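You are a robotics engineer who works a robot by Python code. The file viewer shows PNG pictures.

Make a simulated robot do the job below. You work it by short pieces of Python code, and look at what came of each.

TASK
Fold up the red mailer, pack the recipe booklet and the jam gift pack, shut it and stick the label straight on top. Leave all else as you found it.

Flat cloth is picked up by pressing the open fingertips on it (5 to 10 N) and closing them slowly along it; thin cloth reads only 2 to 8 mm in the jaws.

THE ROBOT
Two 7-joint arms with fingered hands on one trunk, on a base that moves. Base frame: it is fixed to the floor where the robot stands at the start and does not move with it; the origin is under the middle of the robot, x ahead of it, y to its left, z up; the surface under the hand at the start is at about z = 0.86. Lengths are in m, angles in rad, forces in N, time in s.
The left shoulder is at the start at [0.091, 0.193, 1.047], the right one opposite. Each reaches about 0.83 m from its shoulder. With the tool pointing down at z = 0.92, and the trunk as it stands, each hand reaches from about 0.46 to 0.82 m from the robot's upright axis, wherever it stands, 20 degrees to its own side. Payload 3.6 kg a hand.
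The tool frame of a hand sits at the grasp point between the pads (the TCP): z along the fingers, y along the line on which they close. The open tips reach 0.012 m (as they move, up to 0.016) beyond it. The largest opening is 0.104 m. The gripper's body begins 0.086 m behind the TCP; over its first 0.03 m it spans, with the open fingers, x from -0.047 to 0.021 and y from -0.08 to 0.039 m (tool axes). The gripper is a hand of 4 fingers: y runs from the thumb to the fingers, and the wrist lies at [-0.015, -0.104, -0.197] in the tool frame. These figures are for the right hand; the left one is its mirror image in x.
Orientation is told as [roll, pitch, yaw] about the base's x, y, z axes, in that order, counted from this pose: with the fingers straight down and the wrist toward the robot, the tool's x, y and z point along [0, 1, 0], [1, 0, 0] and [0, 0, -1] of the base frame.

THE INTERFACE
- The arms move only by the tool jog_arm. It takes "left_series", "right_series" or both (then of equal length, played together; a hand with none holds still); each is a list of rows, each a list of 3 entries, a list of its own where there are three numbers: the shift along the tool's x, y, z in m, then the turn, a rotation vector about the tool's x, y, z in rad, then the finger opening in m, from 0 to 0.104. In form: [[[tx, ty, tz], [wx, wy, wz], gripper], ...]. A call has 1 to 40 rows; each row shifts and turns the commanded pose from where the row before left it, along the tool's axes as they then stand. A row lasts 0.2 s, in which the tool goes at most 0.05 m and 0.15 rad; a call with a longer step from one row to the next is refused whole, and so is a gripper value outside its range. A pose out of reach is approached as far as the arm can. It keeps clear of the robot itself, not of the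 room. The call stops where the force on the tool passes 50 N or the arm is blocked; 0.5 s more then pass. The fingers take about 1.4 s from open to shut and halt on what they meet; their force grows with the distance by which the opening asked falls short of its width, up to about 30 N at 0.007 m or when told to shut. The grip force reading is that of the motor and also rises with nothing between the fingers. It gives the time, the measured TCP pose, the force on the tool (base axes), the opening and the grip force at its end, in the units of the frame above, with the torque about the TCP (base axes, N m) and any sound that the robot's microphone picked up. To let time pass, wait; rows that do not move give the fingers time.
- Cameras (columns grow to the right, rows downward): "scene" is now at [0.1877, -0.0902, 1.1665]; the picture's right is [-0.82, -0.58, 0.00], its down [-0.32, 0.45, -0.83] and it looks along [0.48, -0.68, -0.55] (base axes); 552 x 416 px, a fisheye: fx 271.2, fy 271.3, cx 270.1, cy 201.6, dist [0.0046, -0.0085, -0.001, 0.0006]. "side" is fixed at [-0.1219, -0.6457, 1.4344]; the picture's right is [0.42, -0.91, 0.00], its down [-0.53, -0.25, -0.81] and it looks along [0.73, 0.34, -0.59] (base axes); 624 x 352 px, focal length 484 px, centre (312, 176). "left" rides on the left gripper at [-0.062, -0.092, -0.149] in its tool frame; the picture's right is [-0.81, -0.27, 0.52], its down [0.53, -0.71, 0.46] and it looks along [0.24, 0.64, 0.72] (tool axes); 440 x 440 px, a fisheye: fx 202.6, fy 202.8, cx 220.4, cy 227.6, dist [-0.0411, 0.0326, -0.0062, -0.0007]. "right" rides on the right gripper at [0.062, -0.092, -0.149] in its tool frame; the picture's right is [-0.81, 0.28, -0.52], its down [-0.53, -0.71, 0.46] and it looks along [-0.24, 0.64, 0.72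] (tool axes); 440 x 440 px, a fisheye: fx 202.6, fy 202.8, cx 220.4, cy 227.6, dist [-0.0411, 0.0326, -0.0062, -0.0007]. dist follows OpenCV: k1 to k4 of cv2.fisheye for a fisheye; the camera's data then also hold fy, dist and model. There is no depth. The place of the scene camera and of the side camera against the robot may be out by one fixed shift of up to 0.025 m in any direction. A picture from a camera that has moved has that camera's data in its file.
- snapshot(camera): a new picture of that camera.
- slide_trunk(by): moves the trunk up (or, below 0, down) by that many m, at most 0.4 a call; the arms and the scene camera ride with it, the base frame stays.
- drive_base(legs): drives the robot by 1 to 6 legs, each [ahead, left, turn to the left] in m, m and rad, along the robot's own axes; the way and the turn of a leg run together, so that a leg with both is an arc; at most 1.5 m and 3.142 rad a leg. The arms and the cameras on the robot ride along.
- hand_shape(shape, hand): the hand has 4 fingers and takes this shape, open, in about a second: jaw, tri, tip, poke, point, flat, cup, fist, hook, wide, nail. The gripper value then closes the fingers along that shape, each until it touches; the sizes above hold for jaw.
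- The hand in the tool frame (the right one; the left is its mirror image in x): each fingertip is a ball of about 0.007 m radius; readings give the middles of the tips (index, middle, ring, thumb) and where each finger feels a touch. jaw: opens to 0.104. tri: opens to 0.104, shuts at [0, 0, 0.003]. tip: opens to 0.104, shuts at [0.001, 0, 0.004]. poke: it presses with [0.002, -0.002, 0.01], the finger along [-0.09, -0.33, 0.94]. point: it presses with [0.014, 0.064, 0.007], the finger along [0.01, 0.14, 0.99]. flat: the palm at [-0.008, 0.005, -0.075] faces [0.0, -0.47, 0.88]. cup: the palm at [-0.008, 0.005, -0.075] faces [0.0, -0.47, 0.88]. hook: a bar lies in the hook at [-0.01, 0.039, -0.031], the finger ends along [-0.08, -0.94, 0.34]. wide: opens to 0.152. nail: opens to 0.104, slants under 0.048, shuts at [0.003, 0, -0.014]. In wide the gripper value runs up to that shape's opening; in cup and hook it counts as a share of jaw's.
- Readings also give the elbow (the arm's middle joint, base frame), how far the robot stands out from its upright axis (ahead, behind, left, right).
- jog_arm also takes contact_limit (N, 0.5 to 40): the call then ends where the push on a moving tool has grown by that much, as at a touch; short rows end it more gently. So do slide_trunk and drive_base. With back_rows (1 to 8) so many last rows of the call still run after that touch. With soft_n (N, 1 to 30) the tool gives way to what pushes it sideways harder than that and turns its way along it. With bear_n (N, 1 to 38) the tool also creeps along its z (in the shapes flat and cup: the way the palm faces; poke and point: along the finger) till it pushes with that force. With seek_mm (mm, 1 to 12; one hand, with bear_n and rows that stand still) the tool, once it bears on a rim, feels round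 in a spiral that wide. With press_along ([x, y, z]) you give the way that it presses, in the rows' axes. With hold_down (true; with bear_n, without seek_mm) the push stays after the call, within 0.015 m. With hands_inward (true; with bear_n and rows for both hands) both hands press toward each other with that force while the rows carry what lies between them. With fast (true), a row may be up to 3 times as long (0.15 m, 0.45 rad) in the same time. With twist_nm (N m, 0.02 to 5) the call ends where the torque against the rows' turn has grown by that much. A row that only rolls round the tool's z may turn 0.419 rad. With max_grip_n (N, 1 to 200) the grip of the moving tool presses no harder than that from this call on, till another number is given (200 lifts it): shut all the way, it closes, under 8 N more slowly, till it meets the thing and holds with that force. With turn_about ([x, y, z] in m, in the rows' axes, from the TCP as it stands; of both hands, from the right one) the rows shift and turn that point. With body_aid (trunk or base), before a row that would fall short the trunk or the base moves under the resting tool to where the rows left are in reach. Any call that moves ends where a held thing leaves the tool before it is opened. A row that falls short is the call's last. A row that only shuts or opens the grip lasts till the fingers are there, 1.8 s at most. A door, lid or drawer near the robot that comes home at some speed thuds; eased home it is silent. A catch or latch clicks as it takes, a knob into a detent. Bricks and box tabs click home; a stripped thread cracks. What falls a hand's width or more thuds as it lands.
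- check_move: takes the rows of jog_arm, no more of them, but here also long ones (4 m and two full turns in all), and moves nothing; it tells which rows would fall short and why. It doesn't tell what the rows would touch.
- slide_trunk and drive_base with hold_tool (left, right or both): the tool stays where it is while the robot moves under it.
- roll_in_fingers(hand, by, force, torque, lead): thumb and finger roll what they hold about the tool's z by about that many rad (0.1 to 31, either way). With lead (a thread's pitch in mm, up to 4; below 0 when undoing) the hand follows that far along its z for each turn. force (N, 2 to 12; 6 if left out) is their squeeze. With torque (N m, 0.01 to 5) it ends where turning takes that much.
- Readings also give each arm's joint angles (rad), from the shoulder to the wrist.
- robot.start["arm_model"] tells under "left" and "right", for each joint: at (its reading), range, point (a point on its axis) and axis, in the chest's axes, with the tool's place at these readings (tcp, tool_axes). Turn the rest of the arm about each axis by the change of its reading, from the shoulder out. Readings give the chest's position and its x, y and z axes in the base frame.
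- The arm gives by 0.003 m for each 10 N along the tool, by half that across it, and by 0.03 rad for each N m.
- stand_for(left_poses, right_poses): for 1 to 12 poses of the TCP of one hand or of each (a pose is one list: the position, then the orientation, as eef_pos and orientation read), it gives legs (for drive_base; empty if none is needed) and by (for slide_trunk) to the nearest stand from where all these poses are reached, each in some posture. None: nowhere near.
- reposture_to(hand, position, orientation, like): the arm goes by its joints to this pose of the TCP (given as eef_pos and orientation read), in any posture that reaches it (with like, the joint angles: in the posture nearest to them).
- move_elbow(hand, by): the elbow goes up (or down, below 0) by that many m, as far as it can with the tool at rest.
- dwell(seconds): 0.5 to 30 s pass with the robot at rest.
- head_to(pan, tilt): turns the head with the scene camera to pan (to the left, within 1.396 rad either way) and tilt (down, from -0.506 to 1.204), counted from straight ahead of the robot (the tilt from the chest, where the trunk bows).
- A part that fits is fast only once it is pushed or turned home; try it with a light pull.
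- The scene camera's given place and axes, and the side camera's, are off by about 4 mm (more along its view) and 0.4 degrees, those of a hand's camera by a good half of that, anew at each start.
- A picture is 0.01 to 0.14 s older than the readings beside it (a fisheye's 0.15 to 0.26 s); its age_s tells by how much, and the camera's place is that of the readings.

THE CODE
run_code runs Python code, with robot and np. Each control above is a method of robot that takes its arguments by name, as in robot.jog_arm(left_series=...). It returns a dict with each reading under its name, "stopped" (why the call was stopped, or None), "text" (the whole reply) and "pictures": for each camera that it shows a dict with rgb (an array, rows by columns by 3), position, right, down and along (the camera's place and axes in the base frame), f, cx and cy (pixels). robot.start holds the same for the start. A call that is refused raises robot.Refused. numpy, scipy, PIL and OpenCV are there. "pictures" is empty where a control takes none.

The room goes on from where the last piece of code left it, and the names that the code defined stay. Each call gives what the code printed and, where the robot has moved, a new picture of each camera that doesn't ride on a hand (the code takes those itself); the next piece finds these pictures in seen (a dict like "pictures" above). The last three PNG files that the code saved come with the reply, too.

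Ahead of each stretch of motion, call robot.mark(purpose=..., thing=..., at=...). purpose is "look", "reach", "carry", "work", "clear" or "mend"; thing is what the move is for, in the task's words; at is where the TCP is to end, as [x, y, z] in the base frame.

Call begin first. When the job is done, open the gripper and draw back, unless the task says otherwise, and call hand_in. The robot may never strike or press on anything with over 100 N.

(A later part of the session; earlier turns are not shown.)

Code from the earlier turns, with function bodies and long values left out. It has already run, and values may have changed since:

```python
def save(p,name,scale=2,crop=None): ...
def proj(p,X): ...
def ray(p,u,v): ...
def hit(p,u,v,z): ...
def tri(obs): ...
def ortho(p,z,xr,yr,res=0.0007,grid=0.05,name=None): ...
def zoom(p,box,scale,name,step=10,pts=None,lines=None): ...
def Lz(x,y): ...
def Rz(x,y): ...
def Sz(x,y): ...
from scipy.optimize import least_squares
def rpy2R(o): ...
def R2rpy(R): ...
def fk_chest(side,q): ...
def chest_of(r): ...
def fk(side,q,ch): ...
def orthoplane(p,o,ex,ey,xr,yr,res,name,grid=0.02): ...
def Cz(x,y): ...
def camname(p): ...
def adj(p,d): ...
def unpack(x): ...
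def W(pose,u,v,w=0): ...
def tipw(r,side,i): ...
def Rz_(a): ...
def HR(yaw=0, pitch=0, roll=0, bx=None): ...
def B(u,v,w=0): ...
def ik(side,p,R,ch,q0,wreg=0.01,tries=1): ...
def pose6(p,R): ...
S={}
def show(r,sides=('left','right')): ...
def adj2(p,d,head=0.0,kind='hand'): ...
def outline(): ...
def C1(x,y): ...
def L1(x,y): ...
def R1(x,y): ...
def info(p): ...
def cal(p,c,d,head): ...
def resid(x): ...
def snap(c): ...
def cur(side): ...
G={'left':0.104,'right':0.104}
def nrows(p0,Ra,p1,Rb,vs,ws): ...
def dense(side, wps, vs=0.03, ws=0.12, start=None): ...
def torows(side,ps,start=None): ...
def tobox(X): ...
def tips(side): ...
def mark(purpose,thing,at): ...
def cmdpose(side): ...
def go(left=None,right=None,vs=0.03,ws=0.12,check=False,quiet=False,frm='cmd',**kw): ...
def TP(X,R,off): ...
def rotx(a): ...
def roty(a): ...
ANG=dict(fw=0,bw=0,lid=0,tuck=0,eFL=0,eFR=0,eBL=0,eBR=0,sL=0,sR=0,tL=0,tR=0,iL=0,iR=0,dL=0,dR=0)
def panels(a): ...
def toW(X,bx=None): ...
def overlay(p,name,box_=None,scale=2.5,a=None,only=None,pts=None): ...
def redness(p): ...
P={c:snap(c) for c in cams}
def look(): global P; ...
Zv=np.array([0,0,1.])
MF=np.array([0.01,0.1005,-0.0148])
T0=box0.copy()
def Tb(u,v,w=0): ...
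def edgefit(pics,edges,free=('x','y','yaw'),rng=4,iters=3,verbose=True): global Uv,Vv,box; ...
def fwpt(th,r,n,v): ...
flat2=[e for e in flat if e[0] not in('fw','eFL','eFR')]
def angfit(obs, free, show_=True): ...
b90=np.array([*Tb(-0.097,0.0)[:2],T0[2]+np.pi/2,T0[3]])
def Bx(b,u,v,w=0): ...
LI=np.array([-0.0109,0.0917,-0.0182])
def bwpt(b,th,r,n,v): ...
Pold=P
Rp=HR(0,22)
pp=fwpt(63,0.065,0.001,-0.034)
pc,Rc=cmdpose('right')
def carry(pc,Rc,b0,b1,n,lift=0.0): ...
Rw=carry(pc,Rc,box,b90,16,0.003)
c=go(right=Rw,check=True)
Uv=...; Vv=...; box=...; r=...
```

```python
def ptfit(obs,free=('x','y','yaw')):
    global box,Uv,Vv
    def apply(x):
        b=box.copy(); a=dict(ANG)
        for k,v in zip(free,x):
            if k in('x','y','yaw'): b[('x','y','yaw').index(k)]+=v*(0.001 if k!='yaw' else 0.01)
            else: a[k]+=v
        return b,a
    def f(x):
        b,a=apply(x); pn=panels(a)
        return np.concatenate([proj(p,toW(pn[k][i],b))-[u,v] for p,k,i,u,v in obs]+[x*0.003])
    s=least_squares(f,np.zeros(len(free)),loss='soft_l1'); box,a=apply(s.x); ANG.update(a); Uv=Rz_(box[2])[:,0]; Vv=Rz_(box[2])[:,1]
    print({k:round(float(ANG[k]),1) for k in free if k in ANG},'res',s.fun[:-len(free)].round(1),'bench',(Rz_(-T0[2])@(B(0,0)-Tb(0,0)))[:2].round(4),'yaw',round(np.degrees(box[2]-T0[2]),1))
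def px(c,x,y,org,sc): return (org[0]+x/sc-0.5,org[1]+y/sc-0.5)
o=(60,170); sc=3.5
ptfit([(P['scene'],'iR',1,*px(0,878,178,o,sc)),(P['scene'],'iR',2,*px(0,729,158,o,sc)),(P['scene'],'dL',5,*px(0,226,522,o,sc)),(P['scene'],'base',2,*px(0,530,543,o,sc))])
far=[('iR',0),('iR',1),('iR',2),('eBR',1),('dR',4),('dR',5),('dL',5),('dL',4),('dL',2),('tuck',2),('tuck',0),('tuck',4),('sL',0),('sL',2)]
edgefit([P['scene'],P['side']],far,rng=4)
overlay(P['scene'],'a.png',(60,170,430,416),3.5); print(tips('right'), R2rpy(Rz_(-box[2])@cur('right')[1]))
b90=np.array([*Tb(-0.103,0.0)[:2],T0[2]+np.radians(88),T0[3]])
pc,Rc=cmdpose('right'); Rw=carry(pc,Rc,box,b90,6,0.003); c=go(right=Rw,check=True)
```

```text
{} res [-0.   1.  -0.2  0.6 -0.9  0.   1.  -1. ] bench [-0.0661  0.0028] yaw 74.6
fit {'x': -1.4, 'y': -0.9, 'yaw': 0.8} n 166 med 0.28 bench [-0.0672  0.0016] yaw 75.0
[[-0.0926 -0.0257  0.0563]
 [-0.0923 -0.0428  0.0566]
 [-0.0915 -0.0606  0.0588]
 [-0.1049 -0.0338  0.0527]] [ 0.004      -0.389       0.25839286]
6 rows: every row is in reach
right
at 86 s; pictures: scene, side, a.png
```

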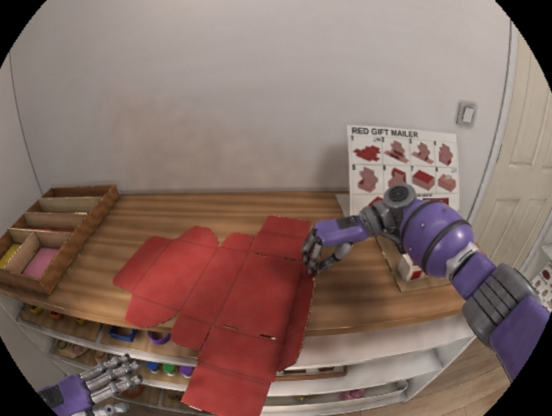

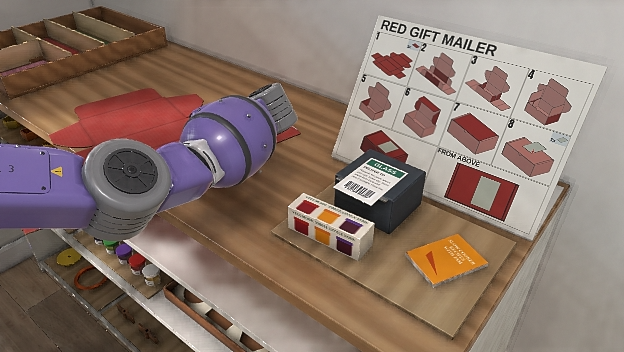

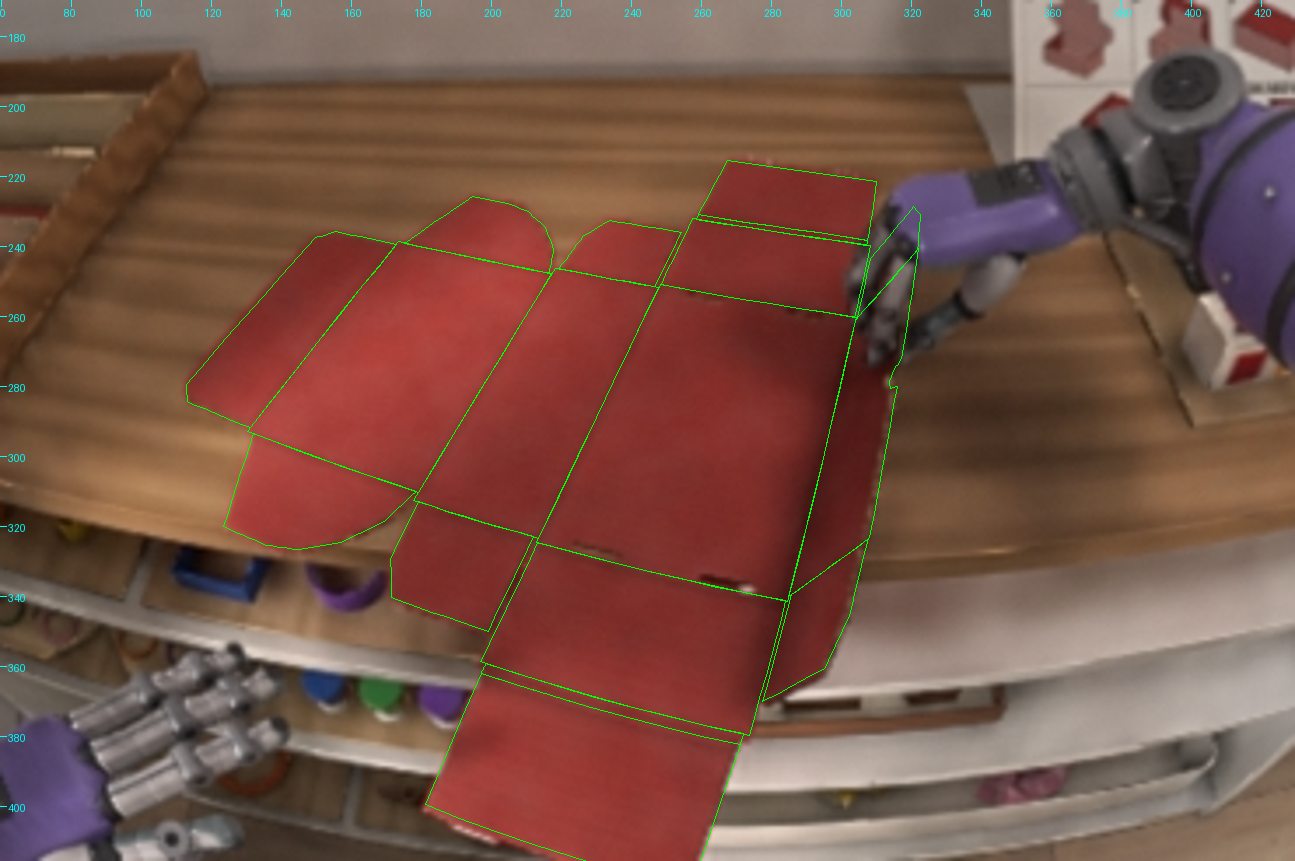

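```python
mark('carry','red mailer',Rw[-1][0])
r=go(right=Rw); box=b90.copy(); Uv=Rz_(box[2])[:,0]; Vv=Rz_(box[2])[:,1]
look(); edgefit([P['scene'],P['side']],far,rng=7,iters=4); overlay(P['scene'],'a.png',(60,170,430,416),3.5); overlay(P['left'],'b.png'); print(tips('right'),tips('left'))
```

```text
t 87.5 stopped: None
  left box [0.1591 0.3593 0.0146] rpy [0.007, -0.485, -1.027] F [ 0.1 -0.8 -0.6] gap 0.0961 grip 0.1 q [ 0.86  1.77 -1.59  2.29  1.08  0.49 -0.24]
  right box [-0.0998 -0.0193  0.0597] rpy [-0.001, -0.382, 1.554] F [-2.   0.1  4. ] gap 0.0 grip 18.0 q [ 1.59  0.3  -0.92  0.48  1.95 -1.64 -1.74]
  | right_touch: [[0.0079, 0.0012, 0.0043], [-0.0106, -0.002, 0.0039], [-0.0265, -0.0054, -0.0006], [-0.0001, -0.0041, 0.0016]]
  | right joints allow a turn about the tool's z of: [3.84, 0.0]
   err right [-0.0004 -0.0004  0.0027] 0.003
fit {'x': -11.6, 'y': -3.0, 'yaw': 9.7} n 102 med 0.37 bench [-0.1135 -0.0057] yaw 93.6
[[-0.0911 -0.0252  0.0578]
 [-0.0904 -0.0437  0.0577]
 [-0.0908 -0.0599  0.0608]
 [-0.1028 -0.0347  0.0537]] [[0.2065 0.2034 0.0814]
 [0.2138 0.1795 0.0822]
 [0.2347 0.1683 0.0816]
 [0.2211 0.2554 0.0829]]
at 87 s; pictures: scene, side, a.png, b.png
```

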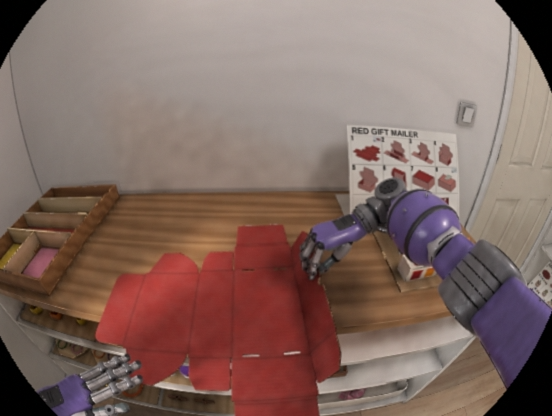

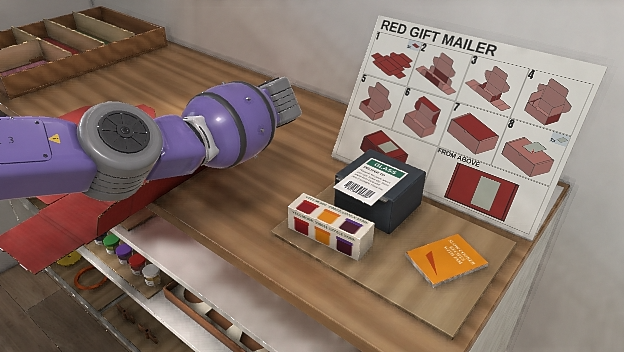

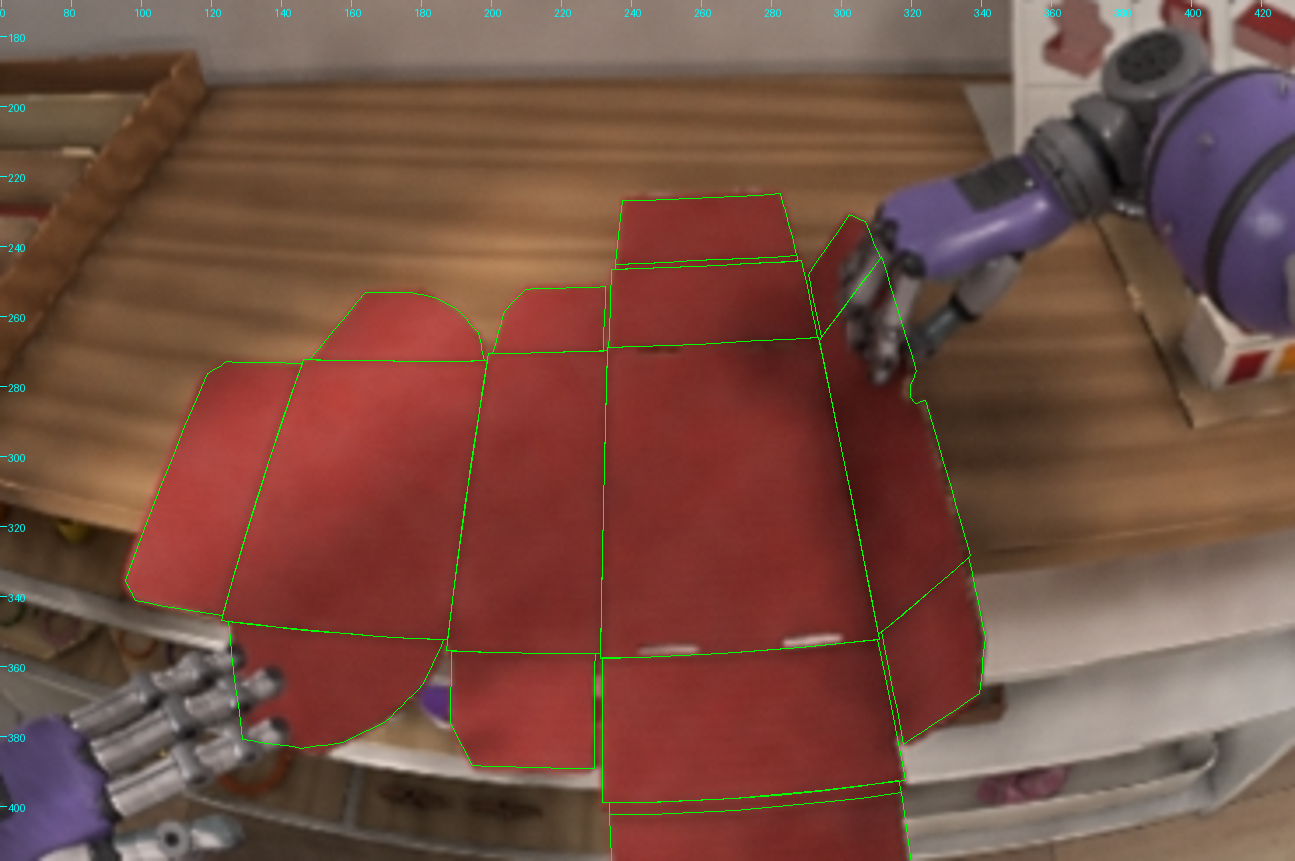

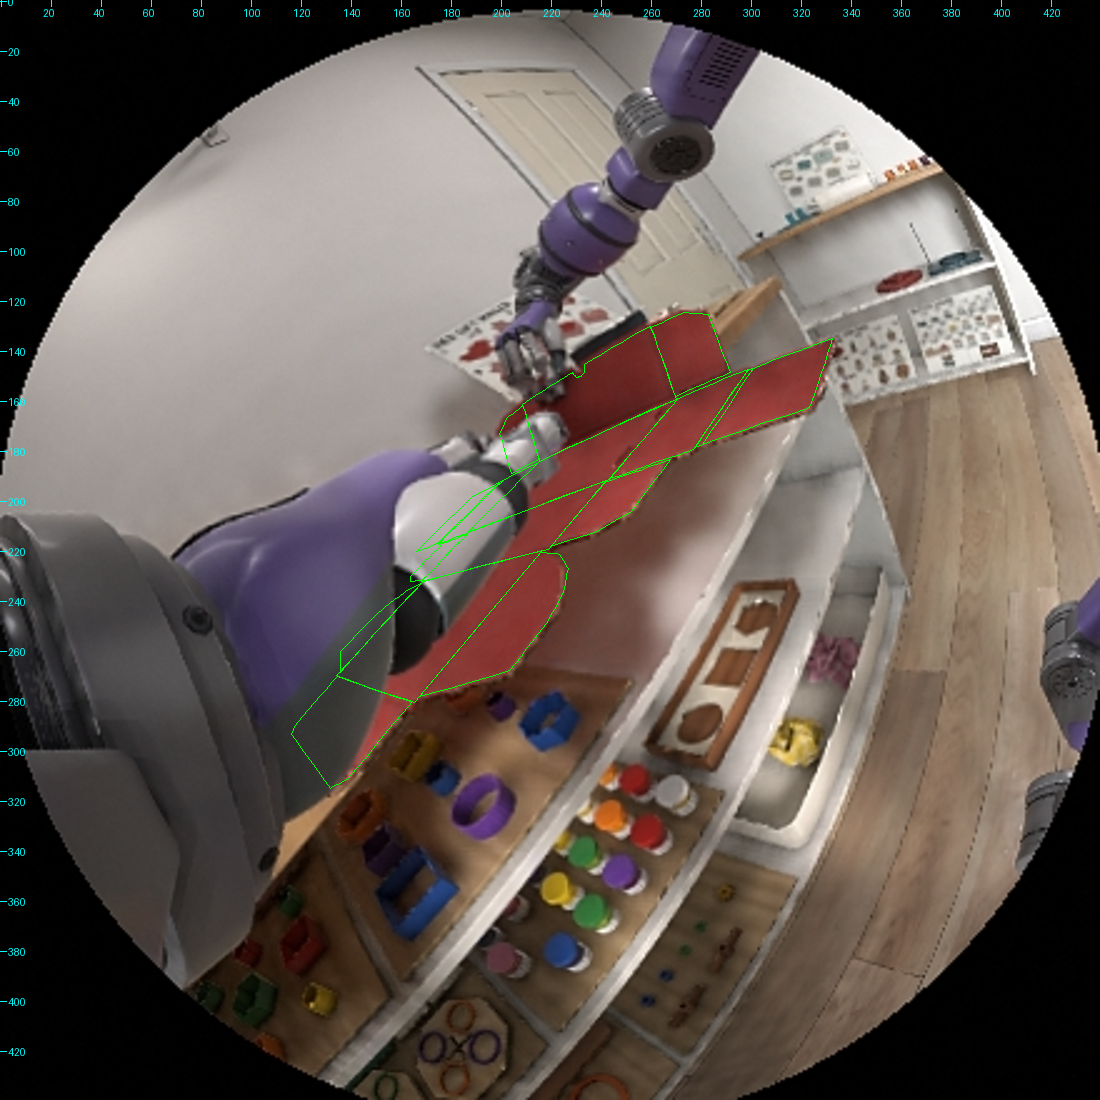

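```python
RM=np.array([-0.01,0.1005,-0.0148])
pc,Rc=cmdpose('right'); pcl,Rcl=cmdpose('left')
Rl=HR(-135,28)
mark('clear','front wall of the red mailer',pc+Zv*0.05)
r=go(right=[(pc,Rc,0.03,1),(pc-Rc[:,2]*0.045,HR(4,10),0.05,3)],left=[(TP(B(0.2,0.222,0.05),Rl,MF),Rl,0.104,2),(TP(B(0.2,0.222,-0.005),Rl,MF),Rl,0.104,2)],quiet=True)
r=robot.hand_shape(shape='flat',hand='right'); S['r']=r; G['right']=0.104
look(); edgefit([P['scene'],P['side']],far,rng=4)
Rl=HR(-135,28); Rr=HR(0,-16)
pr=TP(B(-0.012,-0.02,0.012),Rr,RM)
mark('reach','back wall of the red mailer',TP(B(0.14,0.078,-0.028),Rl,MF))
r=go(left=[(TP(B(0.2,0.218,-0.032),Rl,MF),Rl,0.104,1),(TP(B(0.14,0.079,-0.032),Rl,MF),Rl,0.104,6)],right=[(pr+Zv*0.04,Rr,0.104,4),(pr,Rr,0.104,3)],quiet=True)
mark('work','red mailer',pr-Zv*0.02)
r=go(right=[(pr-Zv*0.012,Rr,0.104,2),(pr-Zv*0.012,Rr,0.104,4)],bear_n=15,press_along=[float(x) for x in Rr.T@(-Zv)],hold_down=True); print(tips('left'),tips('right'))
look(); edgefit([P['scene'],P['side']],far,rng=4); overlay(P['scene'],'a.png',(60,170,430,416),3.5); overlay(P['left'],'b.png'); overlay(P['right'],'c.png')
```

```text
err left [-0.0003  0.0003  0.001 ] 0.006
   err right [-0.      0.0009 -0.0006] 0.004
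fit {'x': 1.2, 'y': -10.0, 'yaw': 3.0} n 122 med 0.3 bench [-0.1099 -0.0152] yaw 95.3
   err left [-0.0003 -0.0003 -0.0015] 0.008
   err right [ 0.0028  0.0006 -0.0004] 0.005
t 93.8 stopped: None
  left box [ 0.1903  0.1437 -0.0932] rpy [-0.002, -0.492, -0.946] F [ 0.1  0.6 -0.6] gap 0.0961 grip 0.0 q [ 0.99  1.18 -1.63  1.95  1.78  0.44 -0.85]
  right box [-0.1102 -0.0094  0.0066] rpy [-0.01, 0.231, 1.413] F [-3.5 -0.2 13.9] gap 0.0001 grip 0.0 q [ 1.54  0.47 -1.18  1.12  1.52 -1.36 -1.14]
  | left_mean force: [-0.03, 0.07, -0.24]
  | right_mean force: [-0.41, -4.15, 12.41]
  | right_still pressing with: 15
  | right_touch: [-, [-0.0101, 0.1113, -0.0204], -, -]
  | right joints allow a turn about the tool's z of: [2.618, -0.698]
   err right [ 0.0024  0.0006 -0.0069] 0.049
[[ 0.13    0.1016 -0.0265]
 [ 0.1382  0.0774 -0.0251]
 [ 0.1596  0.0672 -0.026 ]
 [ 0.142   0.1536 -0.0244]] [[-0.0109  0.0013  0.0076]
 [ 0.0024 -0.0192  0.0049]
 [-0.0101 -0.0406  0.0082]
 [-0.044   0.0317  0.0391]]
fit {'x': 22.7, 'y': 7.3, 'yaw': -6.5} n 83 med 0.83 bench [-0.0897 -0.0025] yaw 91.6
at 94 s; pictures: scene, side, a.png, b.png, c.png
```

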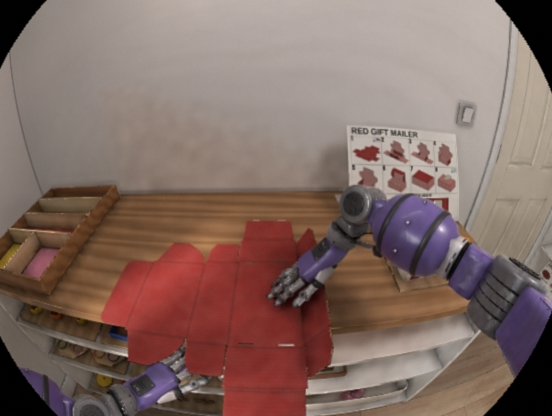

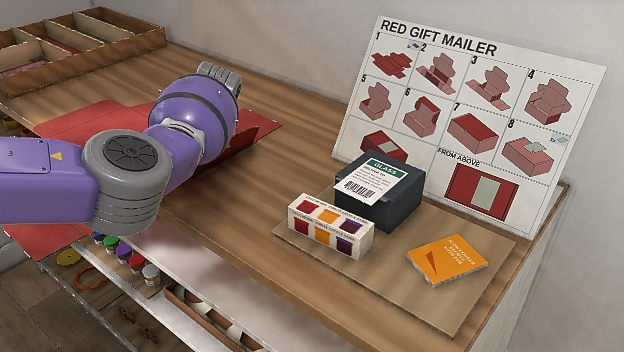

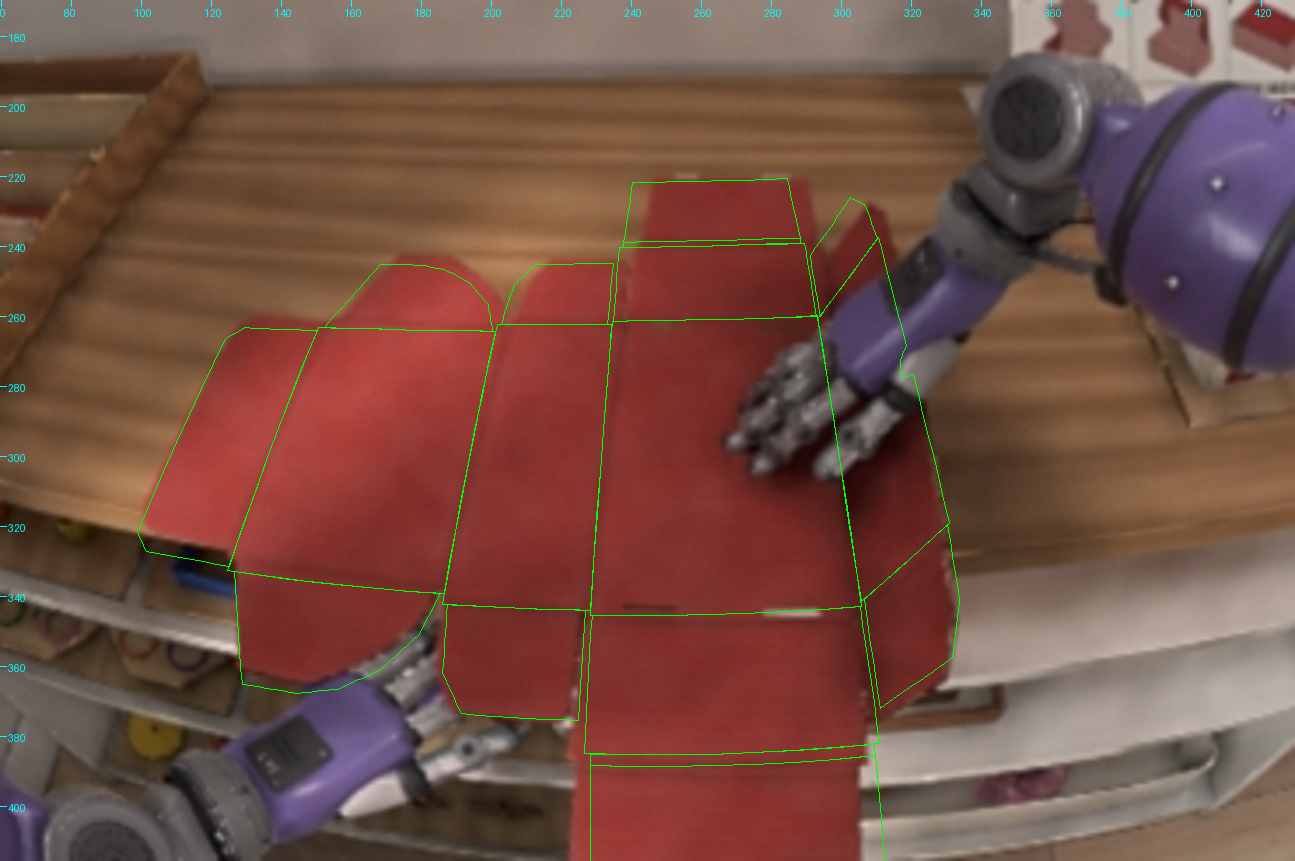

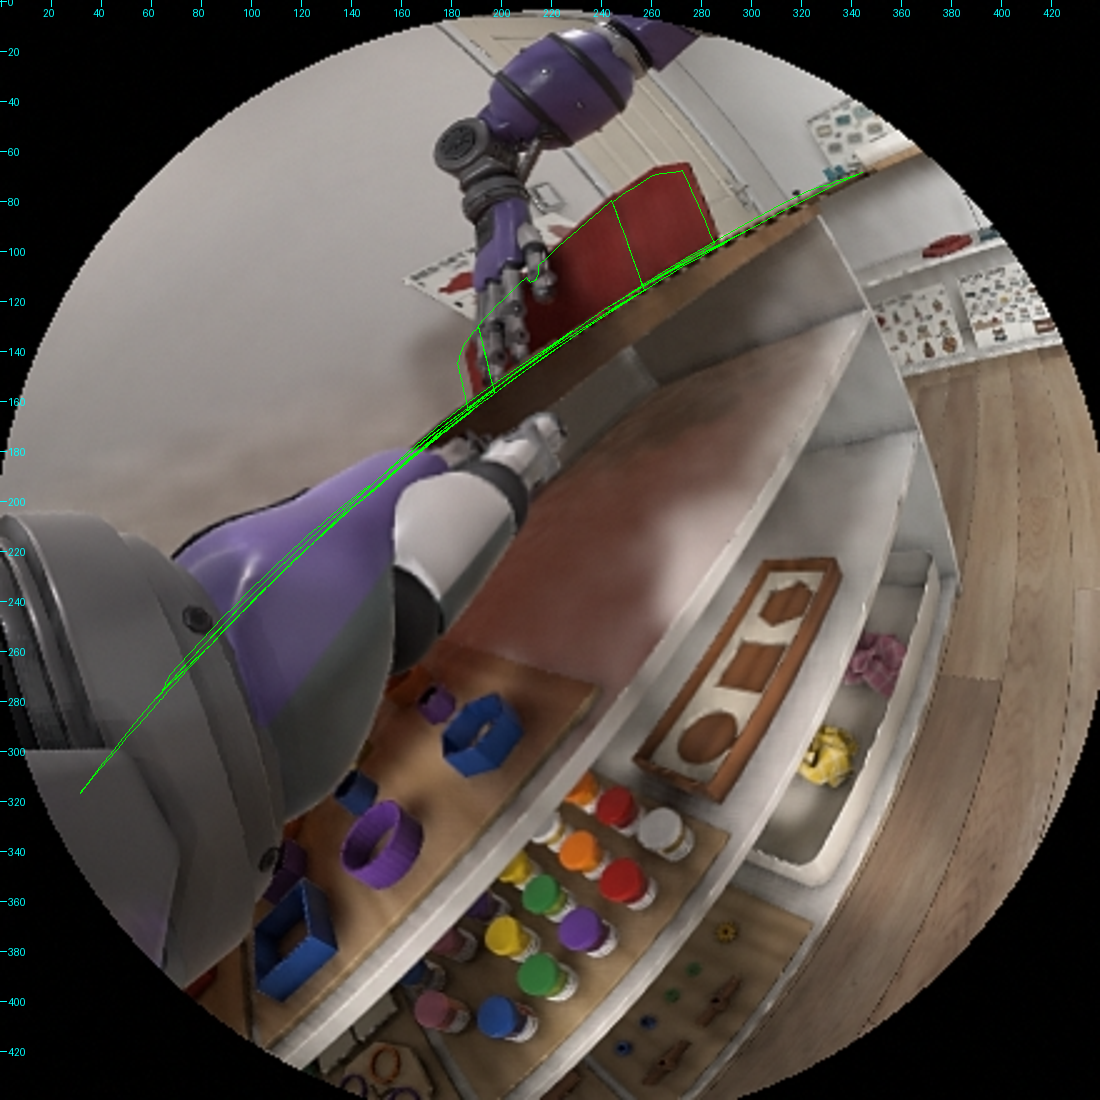

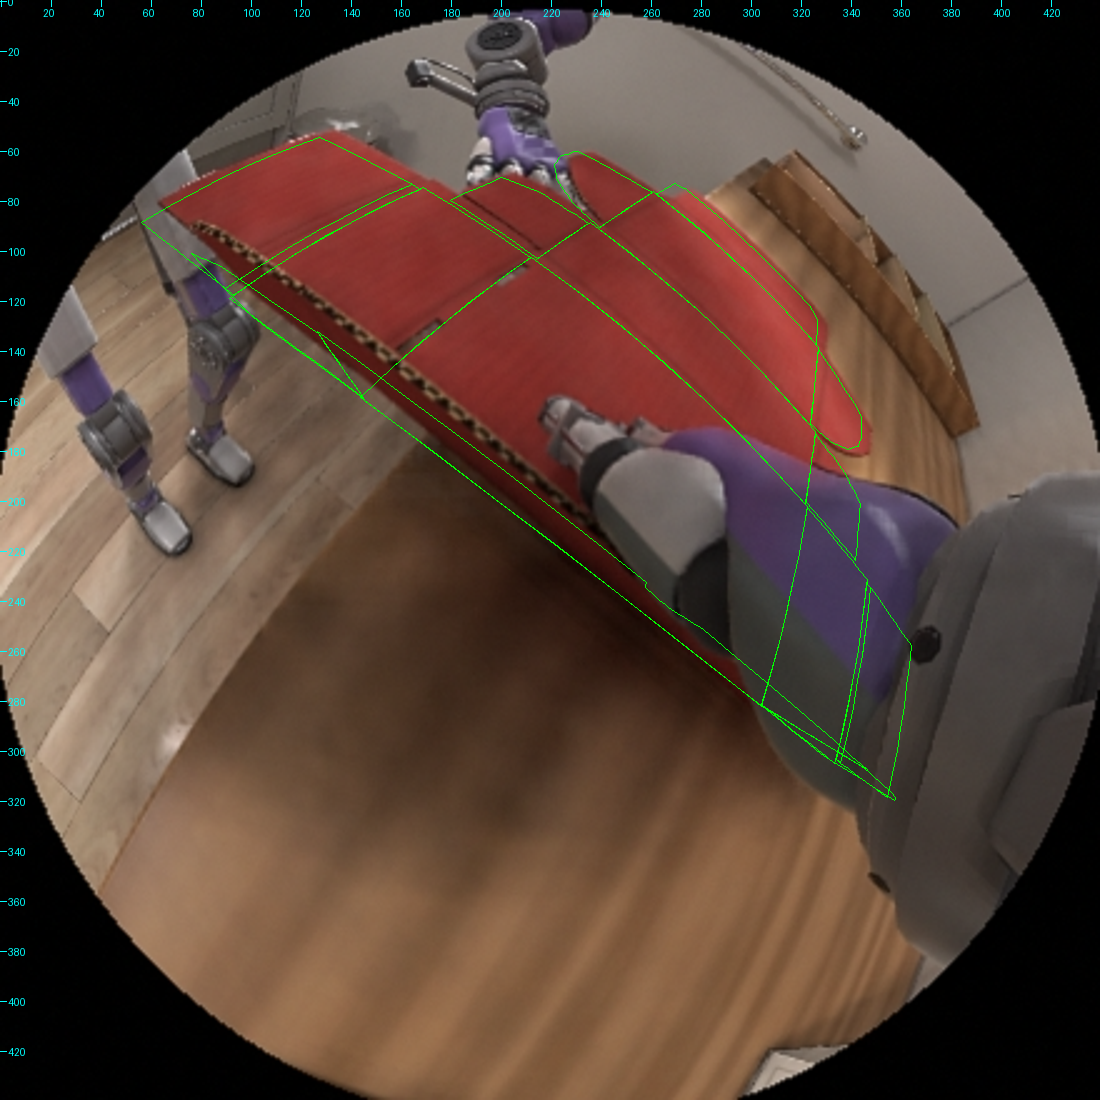

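```python
edgefit([P['scene']],far,rng=6,iters=5); edgefit([P['scene'],P['side']],far,rng=3)
overlay(P['scene'],'a.png',(60,170,430,416),3.5); print(tips('left'),tips('right'))
```

```text
fit {'x': -2.8, 'y': -2.5, 'yaw': -4.8} n 95 med 0.42 bench [-0.0918 -0.0057] yaw 88.8
fit {'x': -0.0, 'y': 0.1, 'yaw': -0.1} n 139 med 0.45 bench [-0.0919 -0.0056] yaw 88.8
[[ 0.1076  0.1336 -0.0265]
 [ 0.1186  0.1104 -0.0251]
 [ 0.141   0.1028 -0.026 ]
 [ 0.1136  0.1866 -0.0244]] [[-0.0209  0.0178  0.0076]
 [-0.0054 -0.001   0.0049]
 [-0.0154 -0.0237  0.0082]
 [-0.0573  0.0443  0.0391]]
at 94 s; pictures: a.png
```

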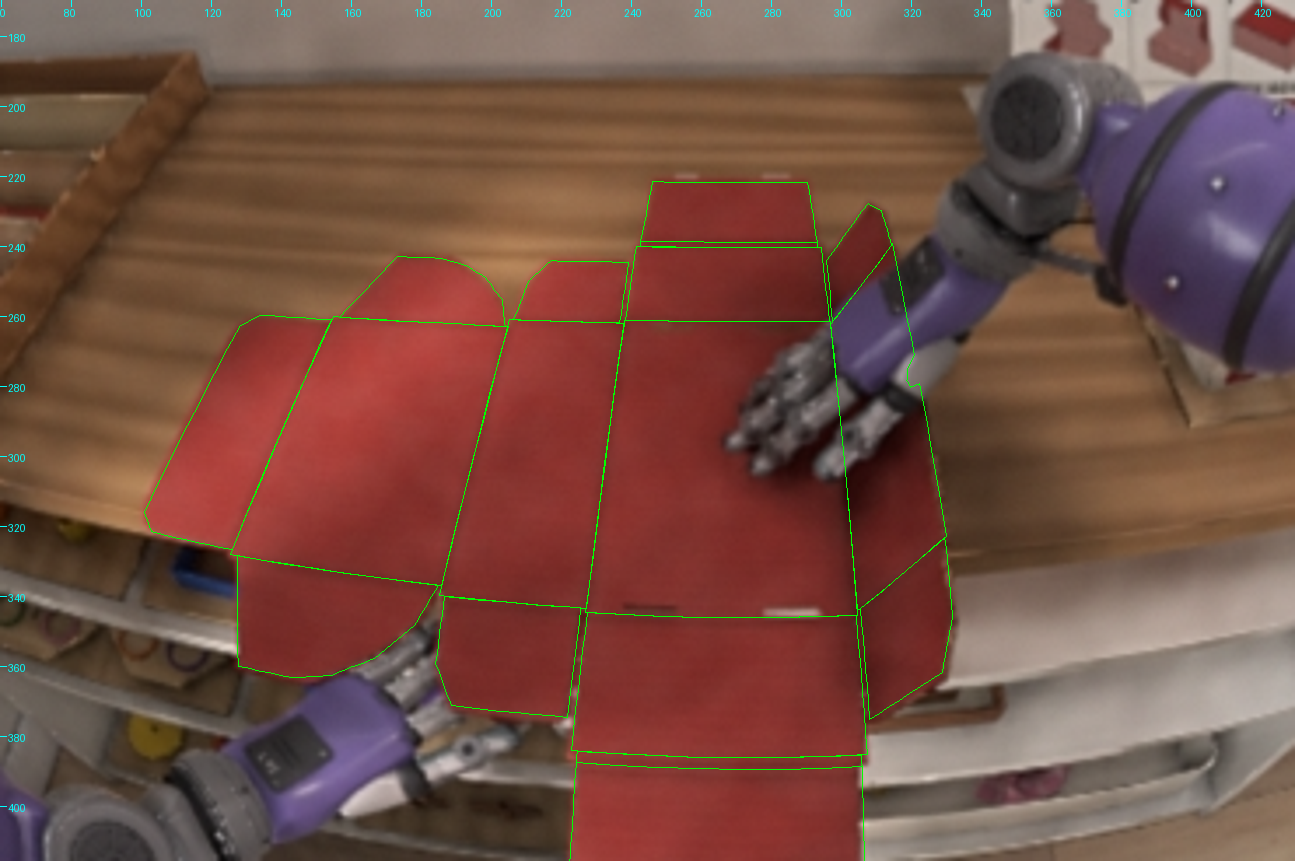

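```python
def bw(th,r,n,v): return bwpt(box,th,r,n,v)
R_=HR(-131,28)
Lw=[(TP(B(0.136,0.107,-0.02),R_,MF),R_,0.104,1),(TP(B(0.137,0.107,-0.009),R_,MF),R_,0.104,1)]
for th,v in [(6,.107),(13,.107),(20,.104),(27,.09)]:
    R_=HR(-133,np.interp(th,[0,27],[28,24])); Lw.append((TP(bw(th,0.064,0.0095,v),R_,MF),R_,0.104,1))
for th,v in [(36,.095),(47,.08),(59,.068),(72,.058),(85,.05),(96,.047),(102,.045)]:
    R_=HR(-135,np.interp(th,[27,60,110],[24,14,5])); Lw.append((TP(bw(th,0.062,0.009,v),R_,LI),R_,0.104,1))
Lw+=[Lw[-1]]*2
mark('work','back wall of the red mailer',Lw[-1][0])
r=go(left=Lw); print(tips('left'))
look(); ANG['bw']=98; overlay(P['scene'],'a.png',(60,100,430,416),3); overlay(P['right'],'c.png'); overlay(P['side'],'b.png',(0,0,330,300),3)
```

```text
t 98.2 stopped: None
  left box [0.1401 0.1009 0.0337] rpy [0.004, -0.116, -1.051] F [1.6 0.  0.3] gap 0.0001 grip 0.1 q [ 0.82  0.87 -0.58  2.08  0.98 -1.05 -0.02]
  right box [-0.1161 -0.0063  0.0091] rpy [-0.014, 0.221, 1.401] F [-0.6 -3.3 15.8] gap 0.0001 grip 0.1 q [ 1.54  0.48 -1.17  1.13  1.52 -1.36 -1.13]
  | left_mean force: [0.19, 2.69, -0.34]
  | left_touch: [[-0.017, 0.1094, -0.0331], -, -, -]
  | right_mean force: [3.4, -0.83, 15.35]
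  | right_still pressing with: 15
  | right_touch: [-, [-0.0111, 0.1057, -0.0149], -, -]
  | left joints allow a turn about the tool's z of: [3.316, -1.571]
   err left [ 0.0006  0.0006 -0.0004] 0.007
[[0.0631 0.0412 0.0805]
 [0.0746 0.0208 0.0661]
 [0.0963 0.0105 0.0687]
 [0.0749 0.0939 0.0874]]
at 98 s; pictures: scene, side, a.png, c.png, b.png
```

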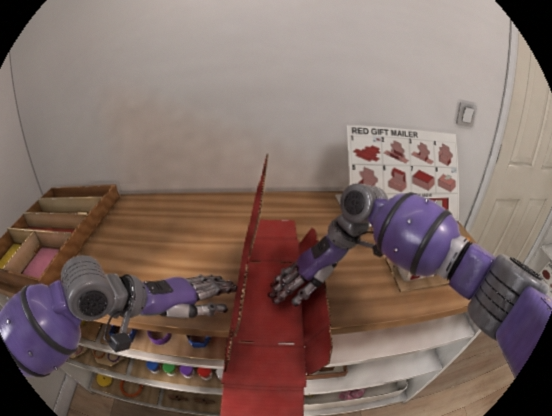

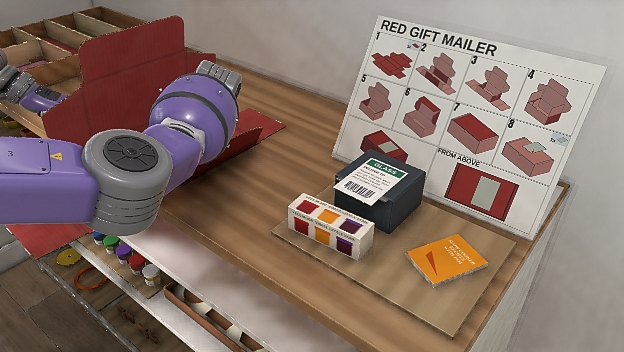

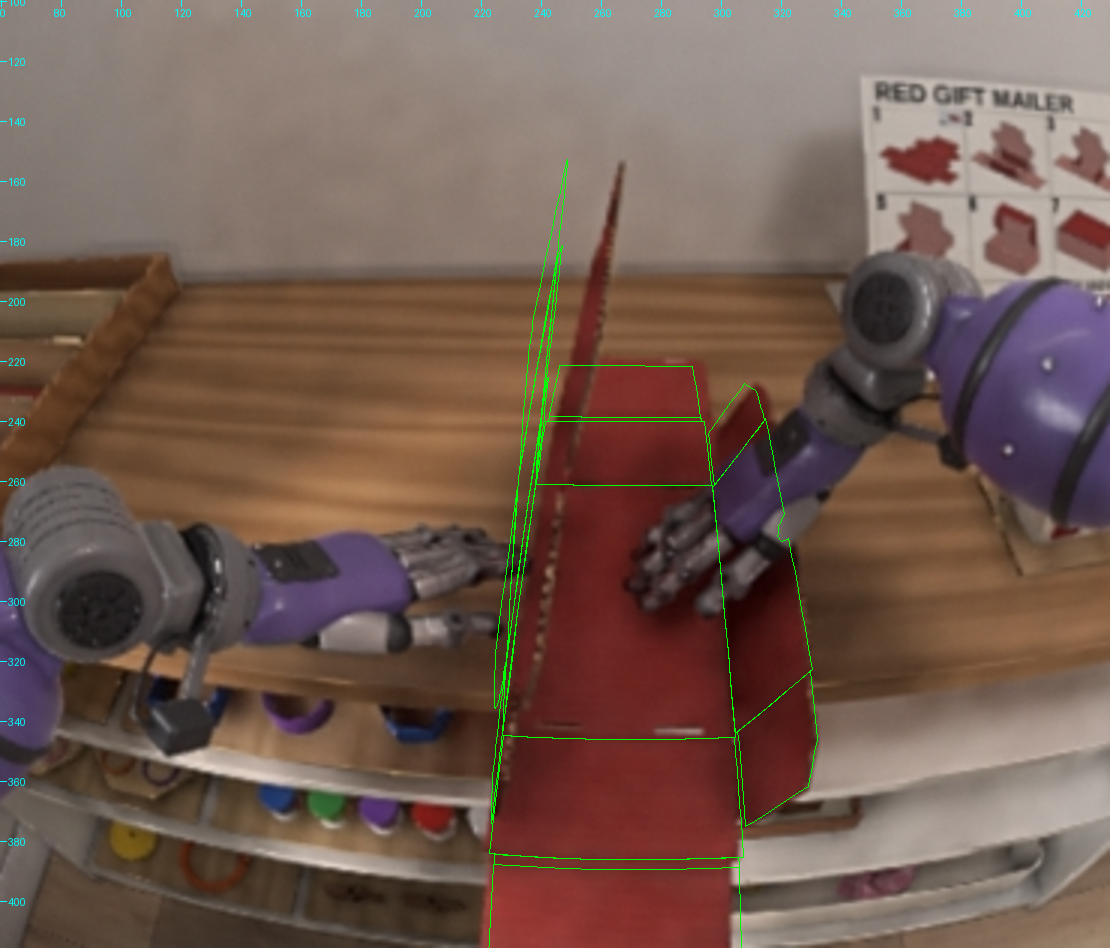

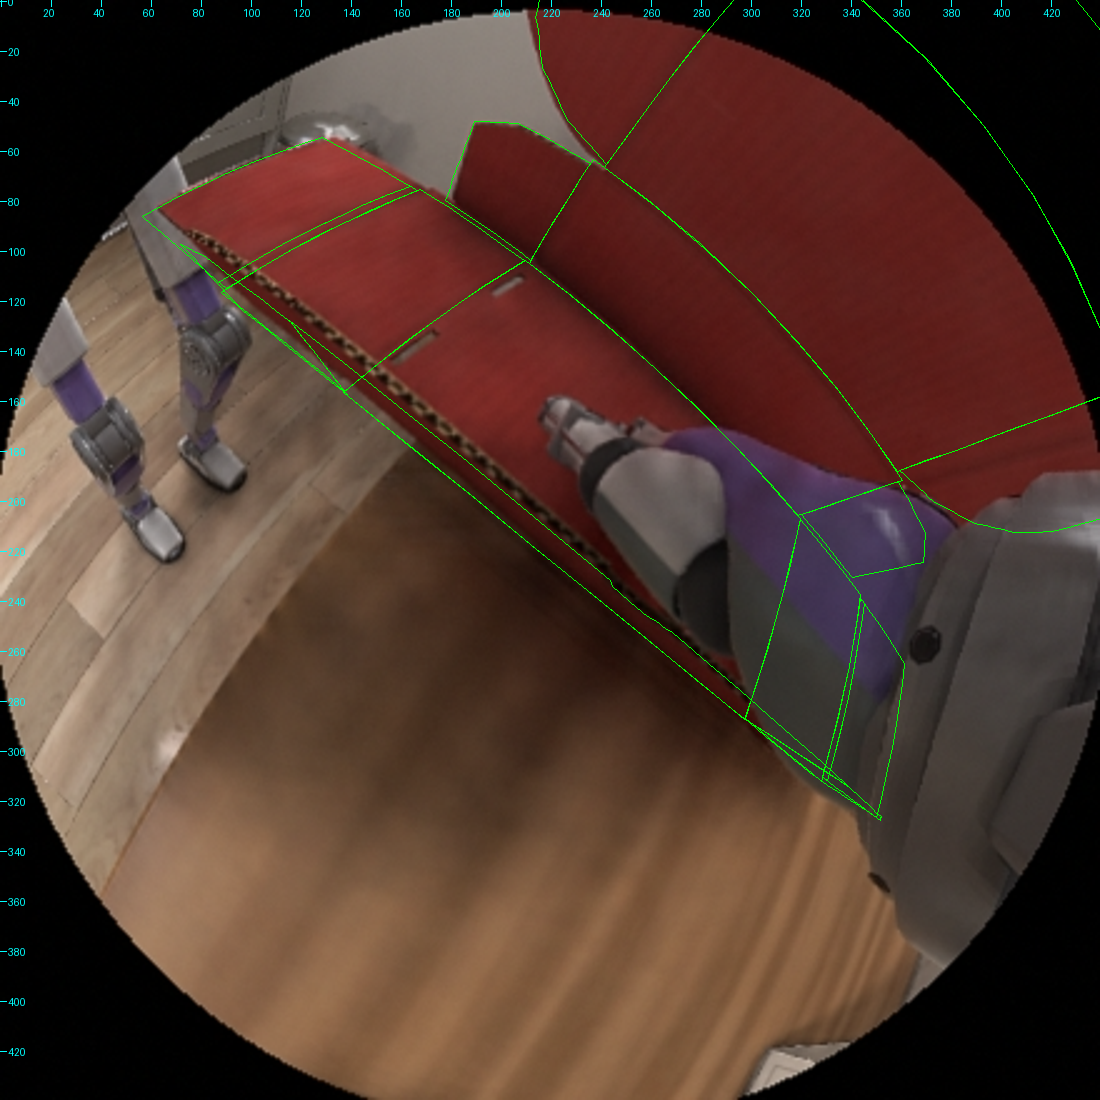

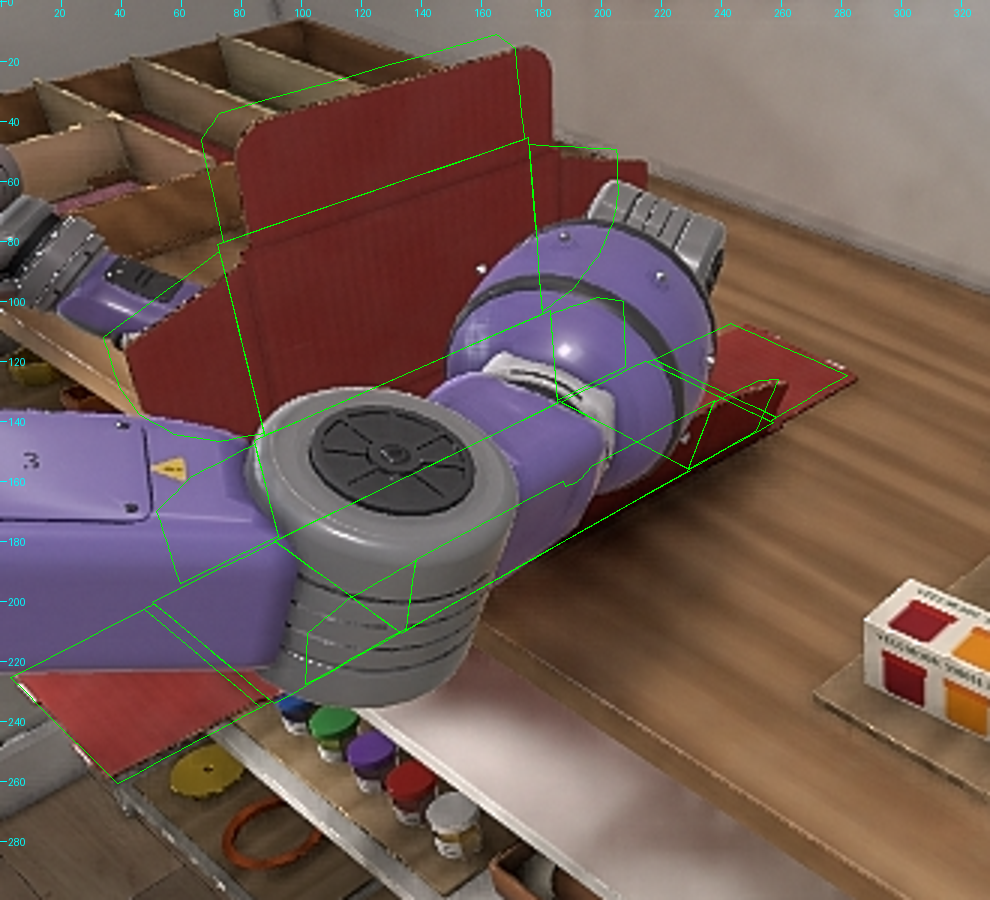

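```python
ANG['bw']=101
side2=[('iR',0),('iR',1),('iR',2),('sL',0),('sL',2),('iL',0),('iL',2),('sR',0)]
edgefit([P['scene'],P['side']],side2,rng=4)
Lw=[]
for th in [108,118,127,135,141,145]:
    R_=HR(np.interp(th,[100,145],[-135,-128]),np.interp(th,[100,145],[5,-2])); Lw.append((TP(bw(th,0.061,0.009,0.022),R_,MF),R_,0.104,1))
Lw+=[Lw[-1]]*5
mark('work','back wall of the red mailer',Lw[-1][0])
r=go(left=Lw); print(tips('left'))
look(); ANG['bw']=140; overlay(P['scene'],'a.png',(60,100,430,416),3); overlay(P['left'],'c.png')
```

```text
fit {'x': 6.5, 'y': -4.7, 'yaw': -3.1} n 78 med 0.44 bench [-0.0844 -0.0086] yaw 87.0
t 100.9 stopped: None
  left box [0.0867 0.1091 0.0343] rpy [-0.008, 0.017, -0.954] F [8.6 4.9 4.2] gap 0.096 grip 0.0 q [ 0.97  0.66 -0.72  2.06  0.78 -1.34  0.23]
  right box [-0.1138 -0.0019  0.009 ] rpy [-0.014, 0.226, 1.399] F [-2.4 -3.9 15.3] gap 0.0001 grip 0.0 q [ 1.54  0.48 -1.17  1.13  1.52 -1.36 -1.13]
  | left_mean force: [-2.89, 9.73, 4.33]
  | left_touch: [[-0.0149, 0.1013, -0.0222], -, -, -]
  | right_mean force: [3.17, -3.55, 15.02]
  | right_still pressing with: 15
  | right_touch: [-, [-0.0111, 0.1072, -0.0147], -, -]
  | left joints allow a turn about the tool's z of: [3.316, -1.047]
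   err left [0.0044 0.0014 0.0032] 0.022
[[0.0196 0.0399 0.0573]
 [0.0301 0.0185 0.0526]
 [0.0527 0.0106 0.056 ]
 [0.0194 0.0883 0.0813]]
at 101 s; pictures: scene, side, a.png, c.png
```

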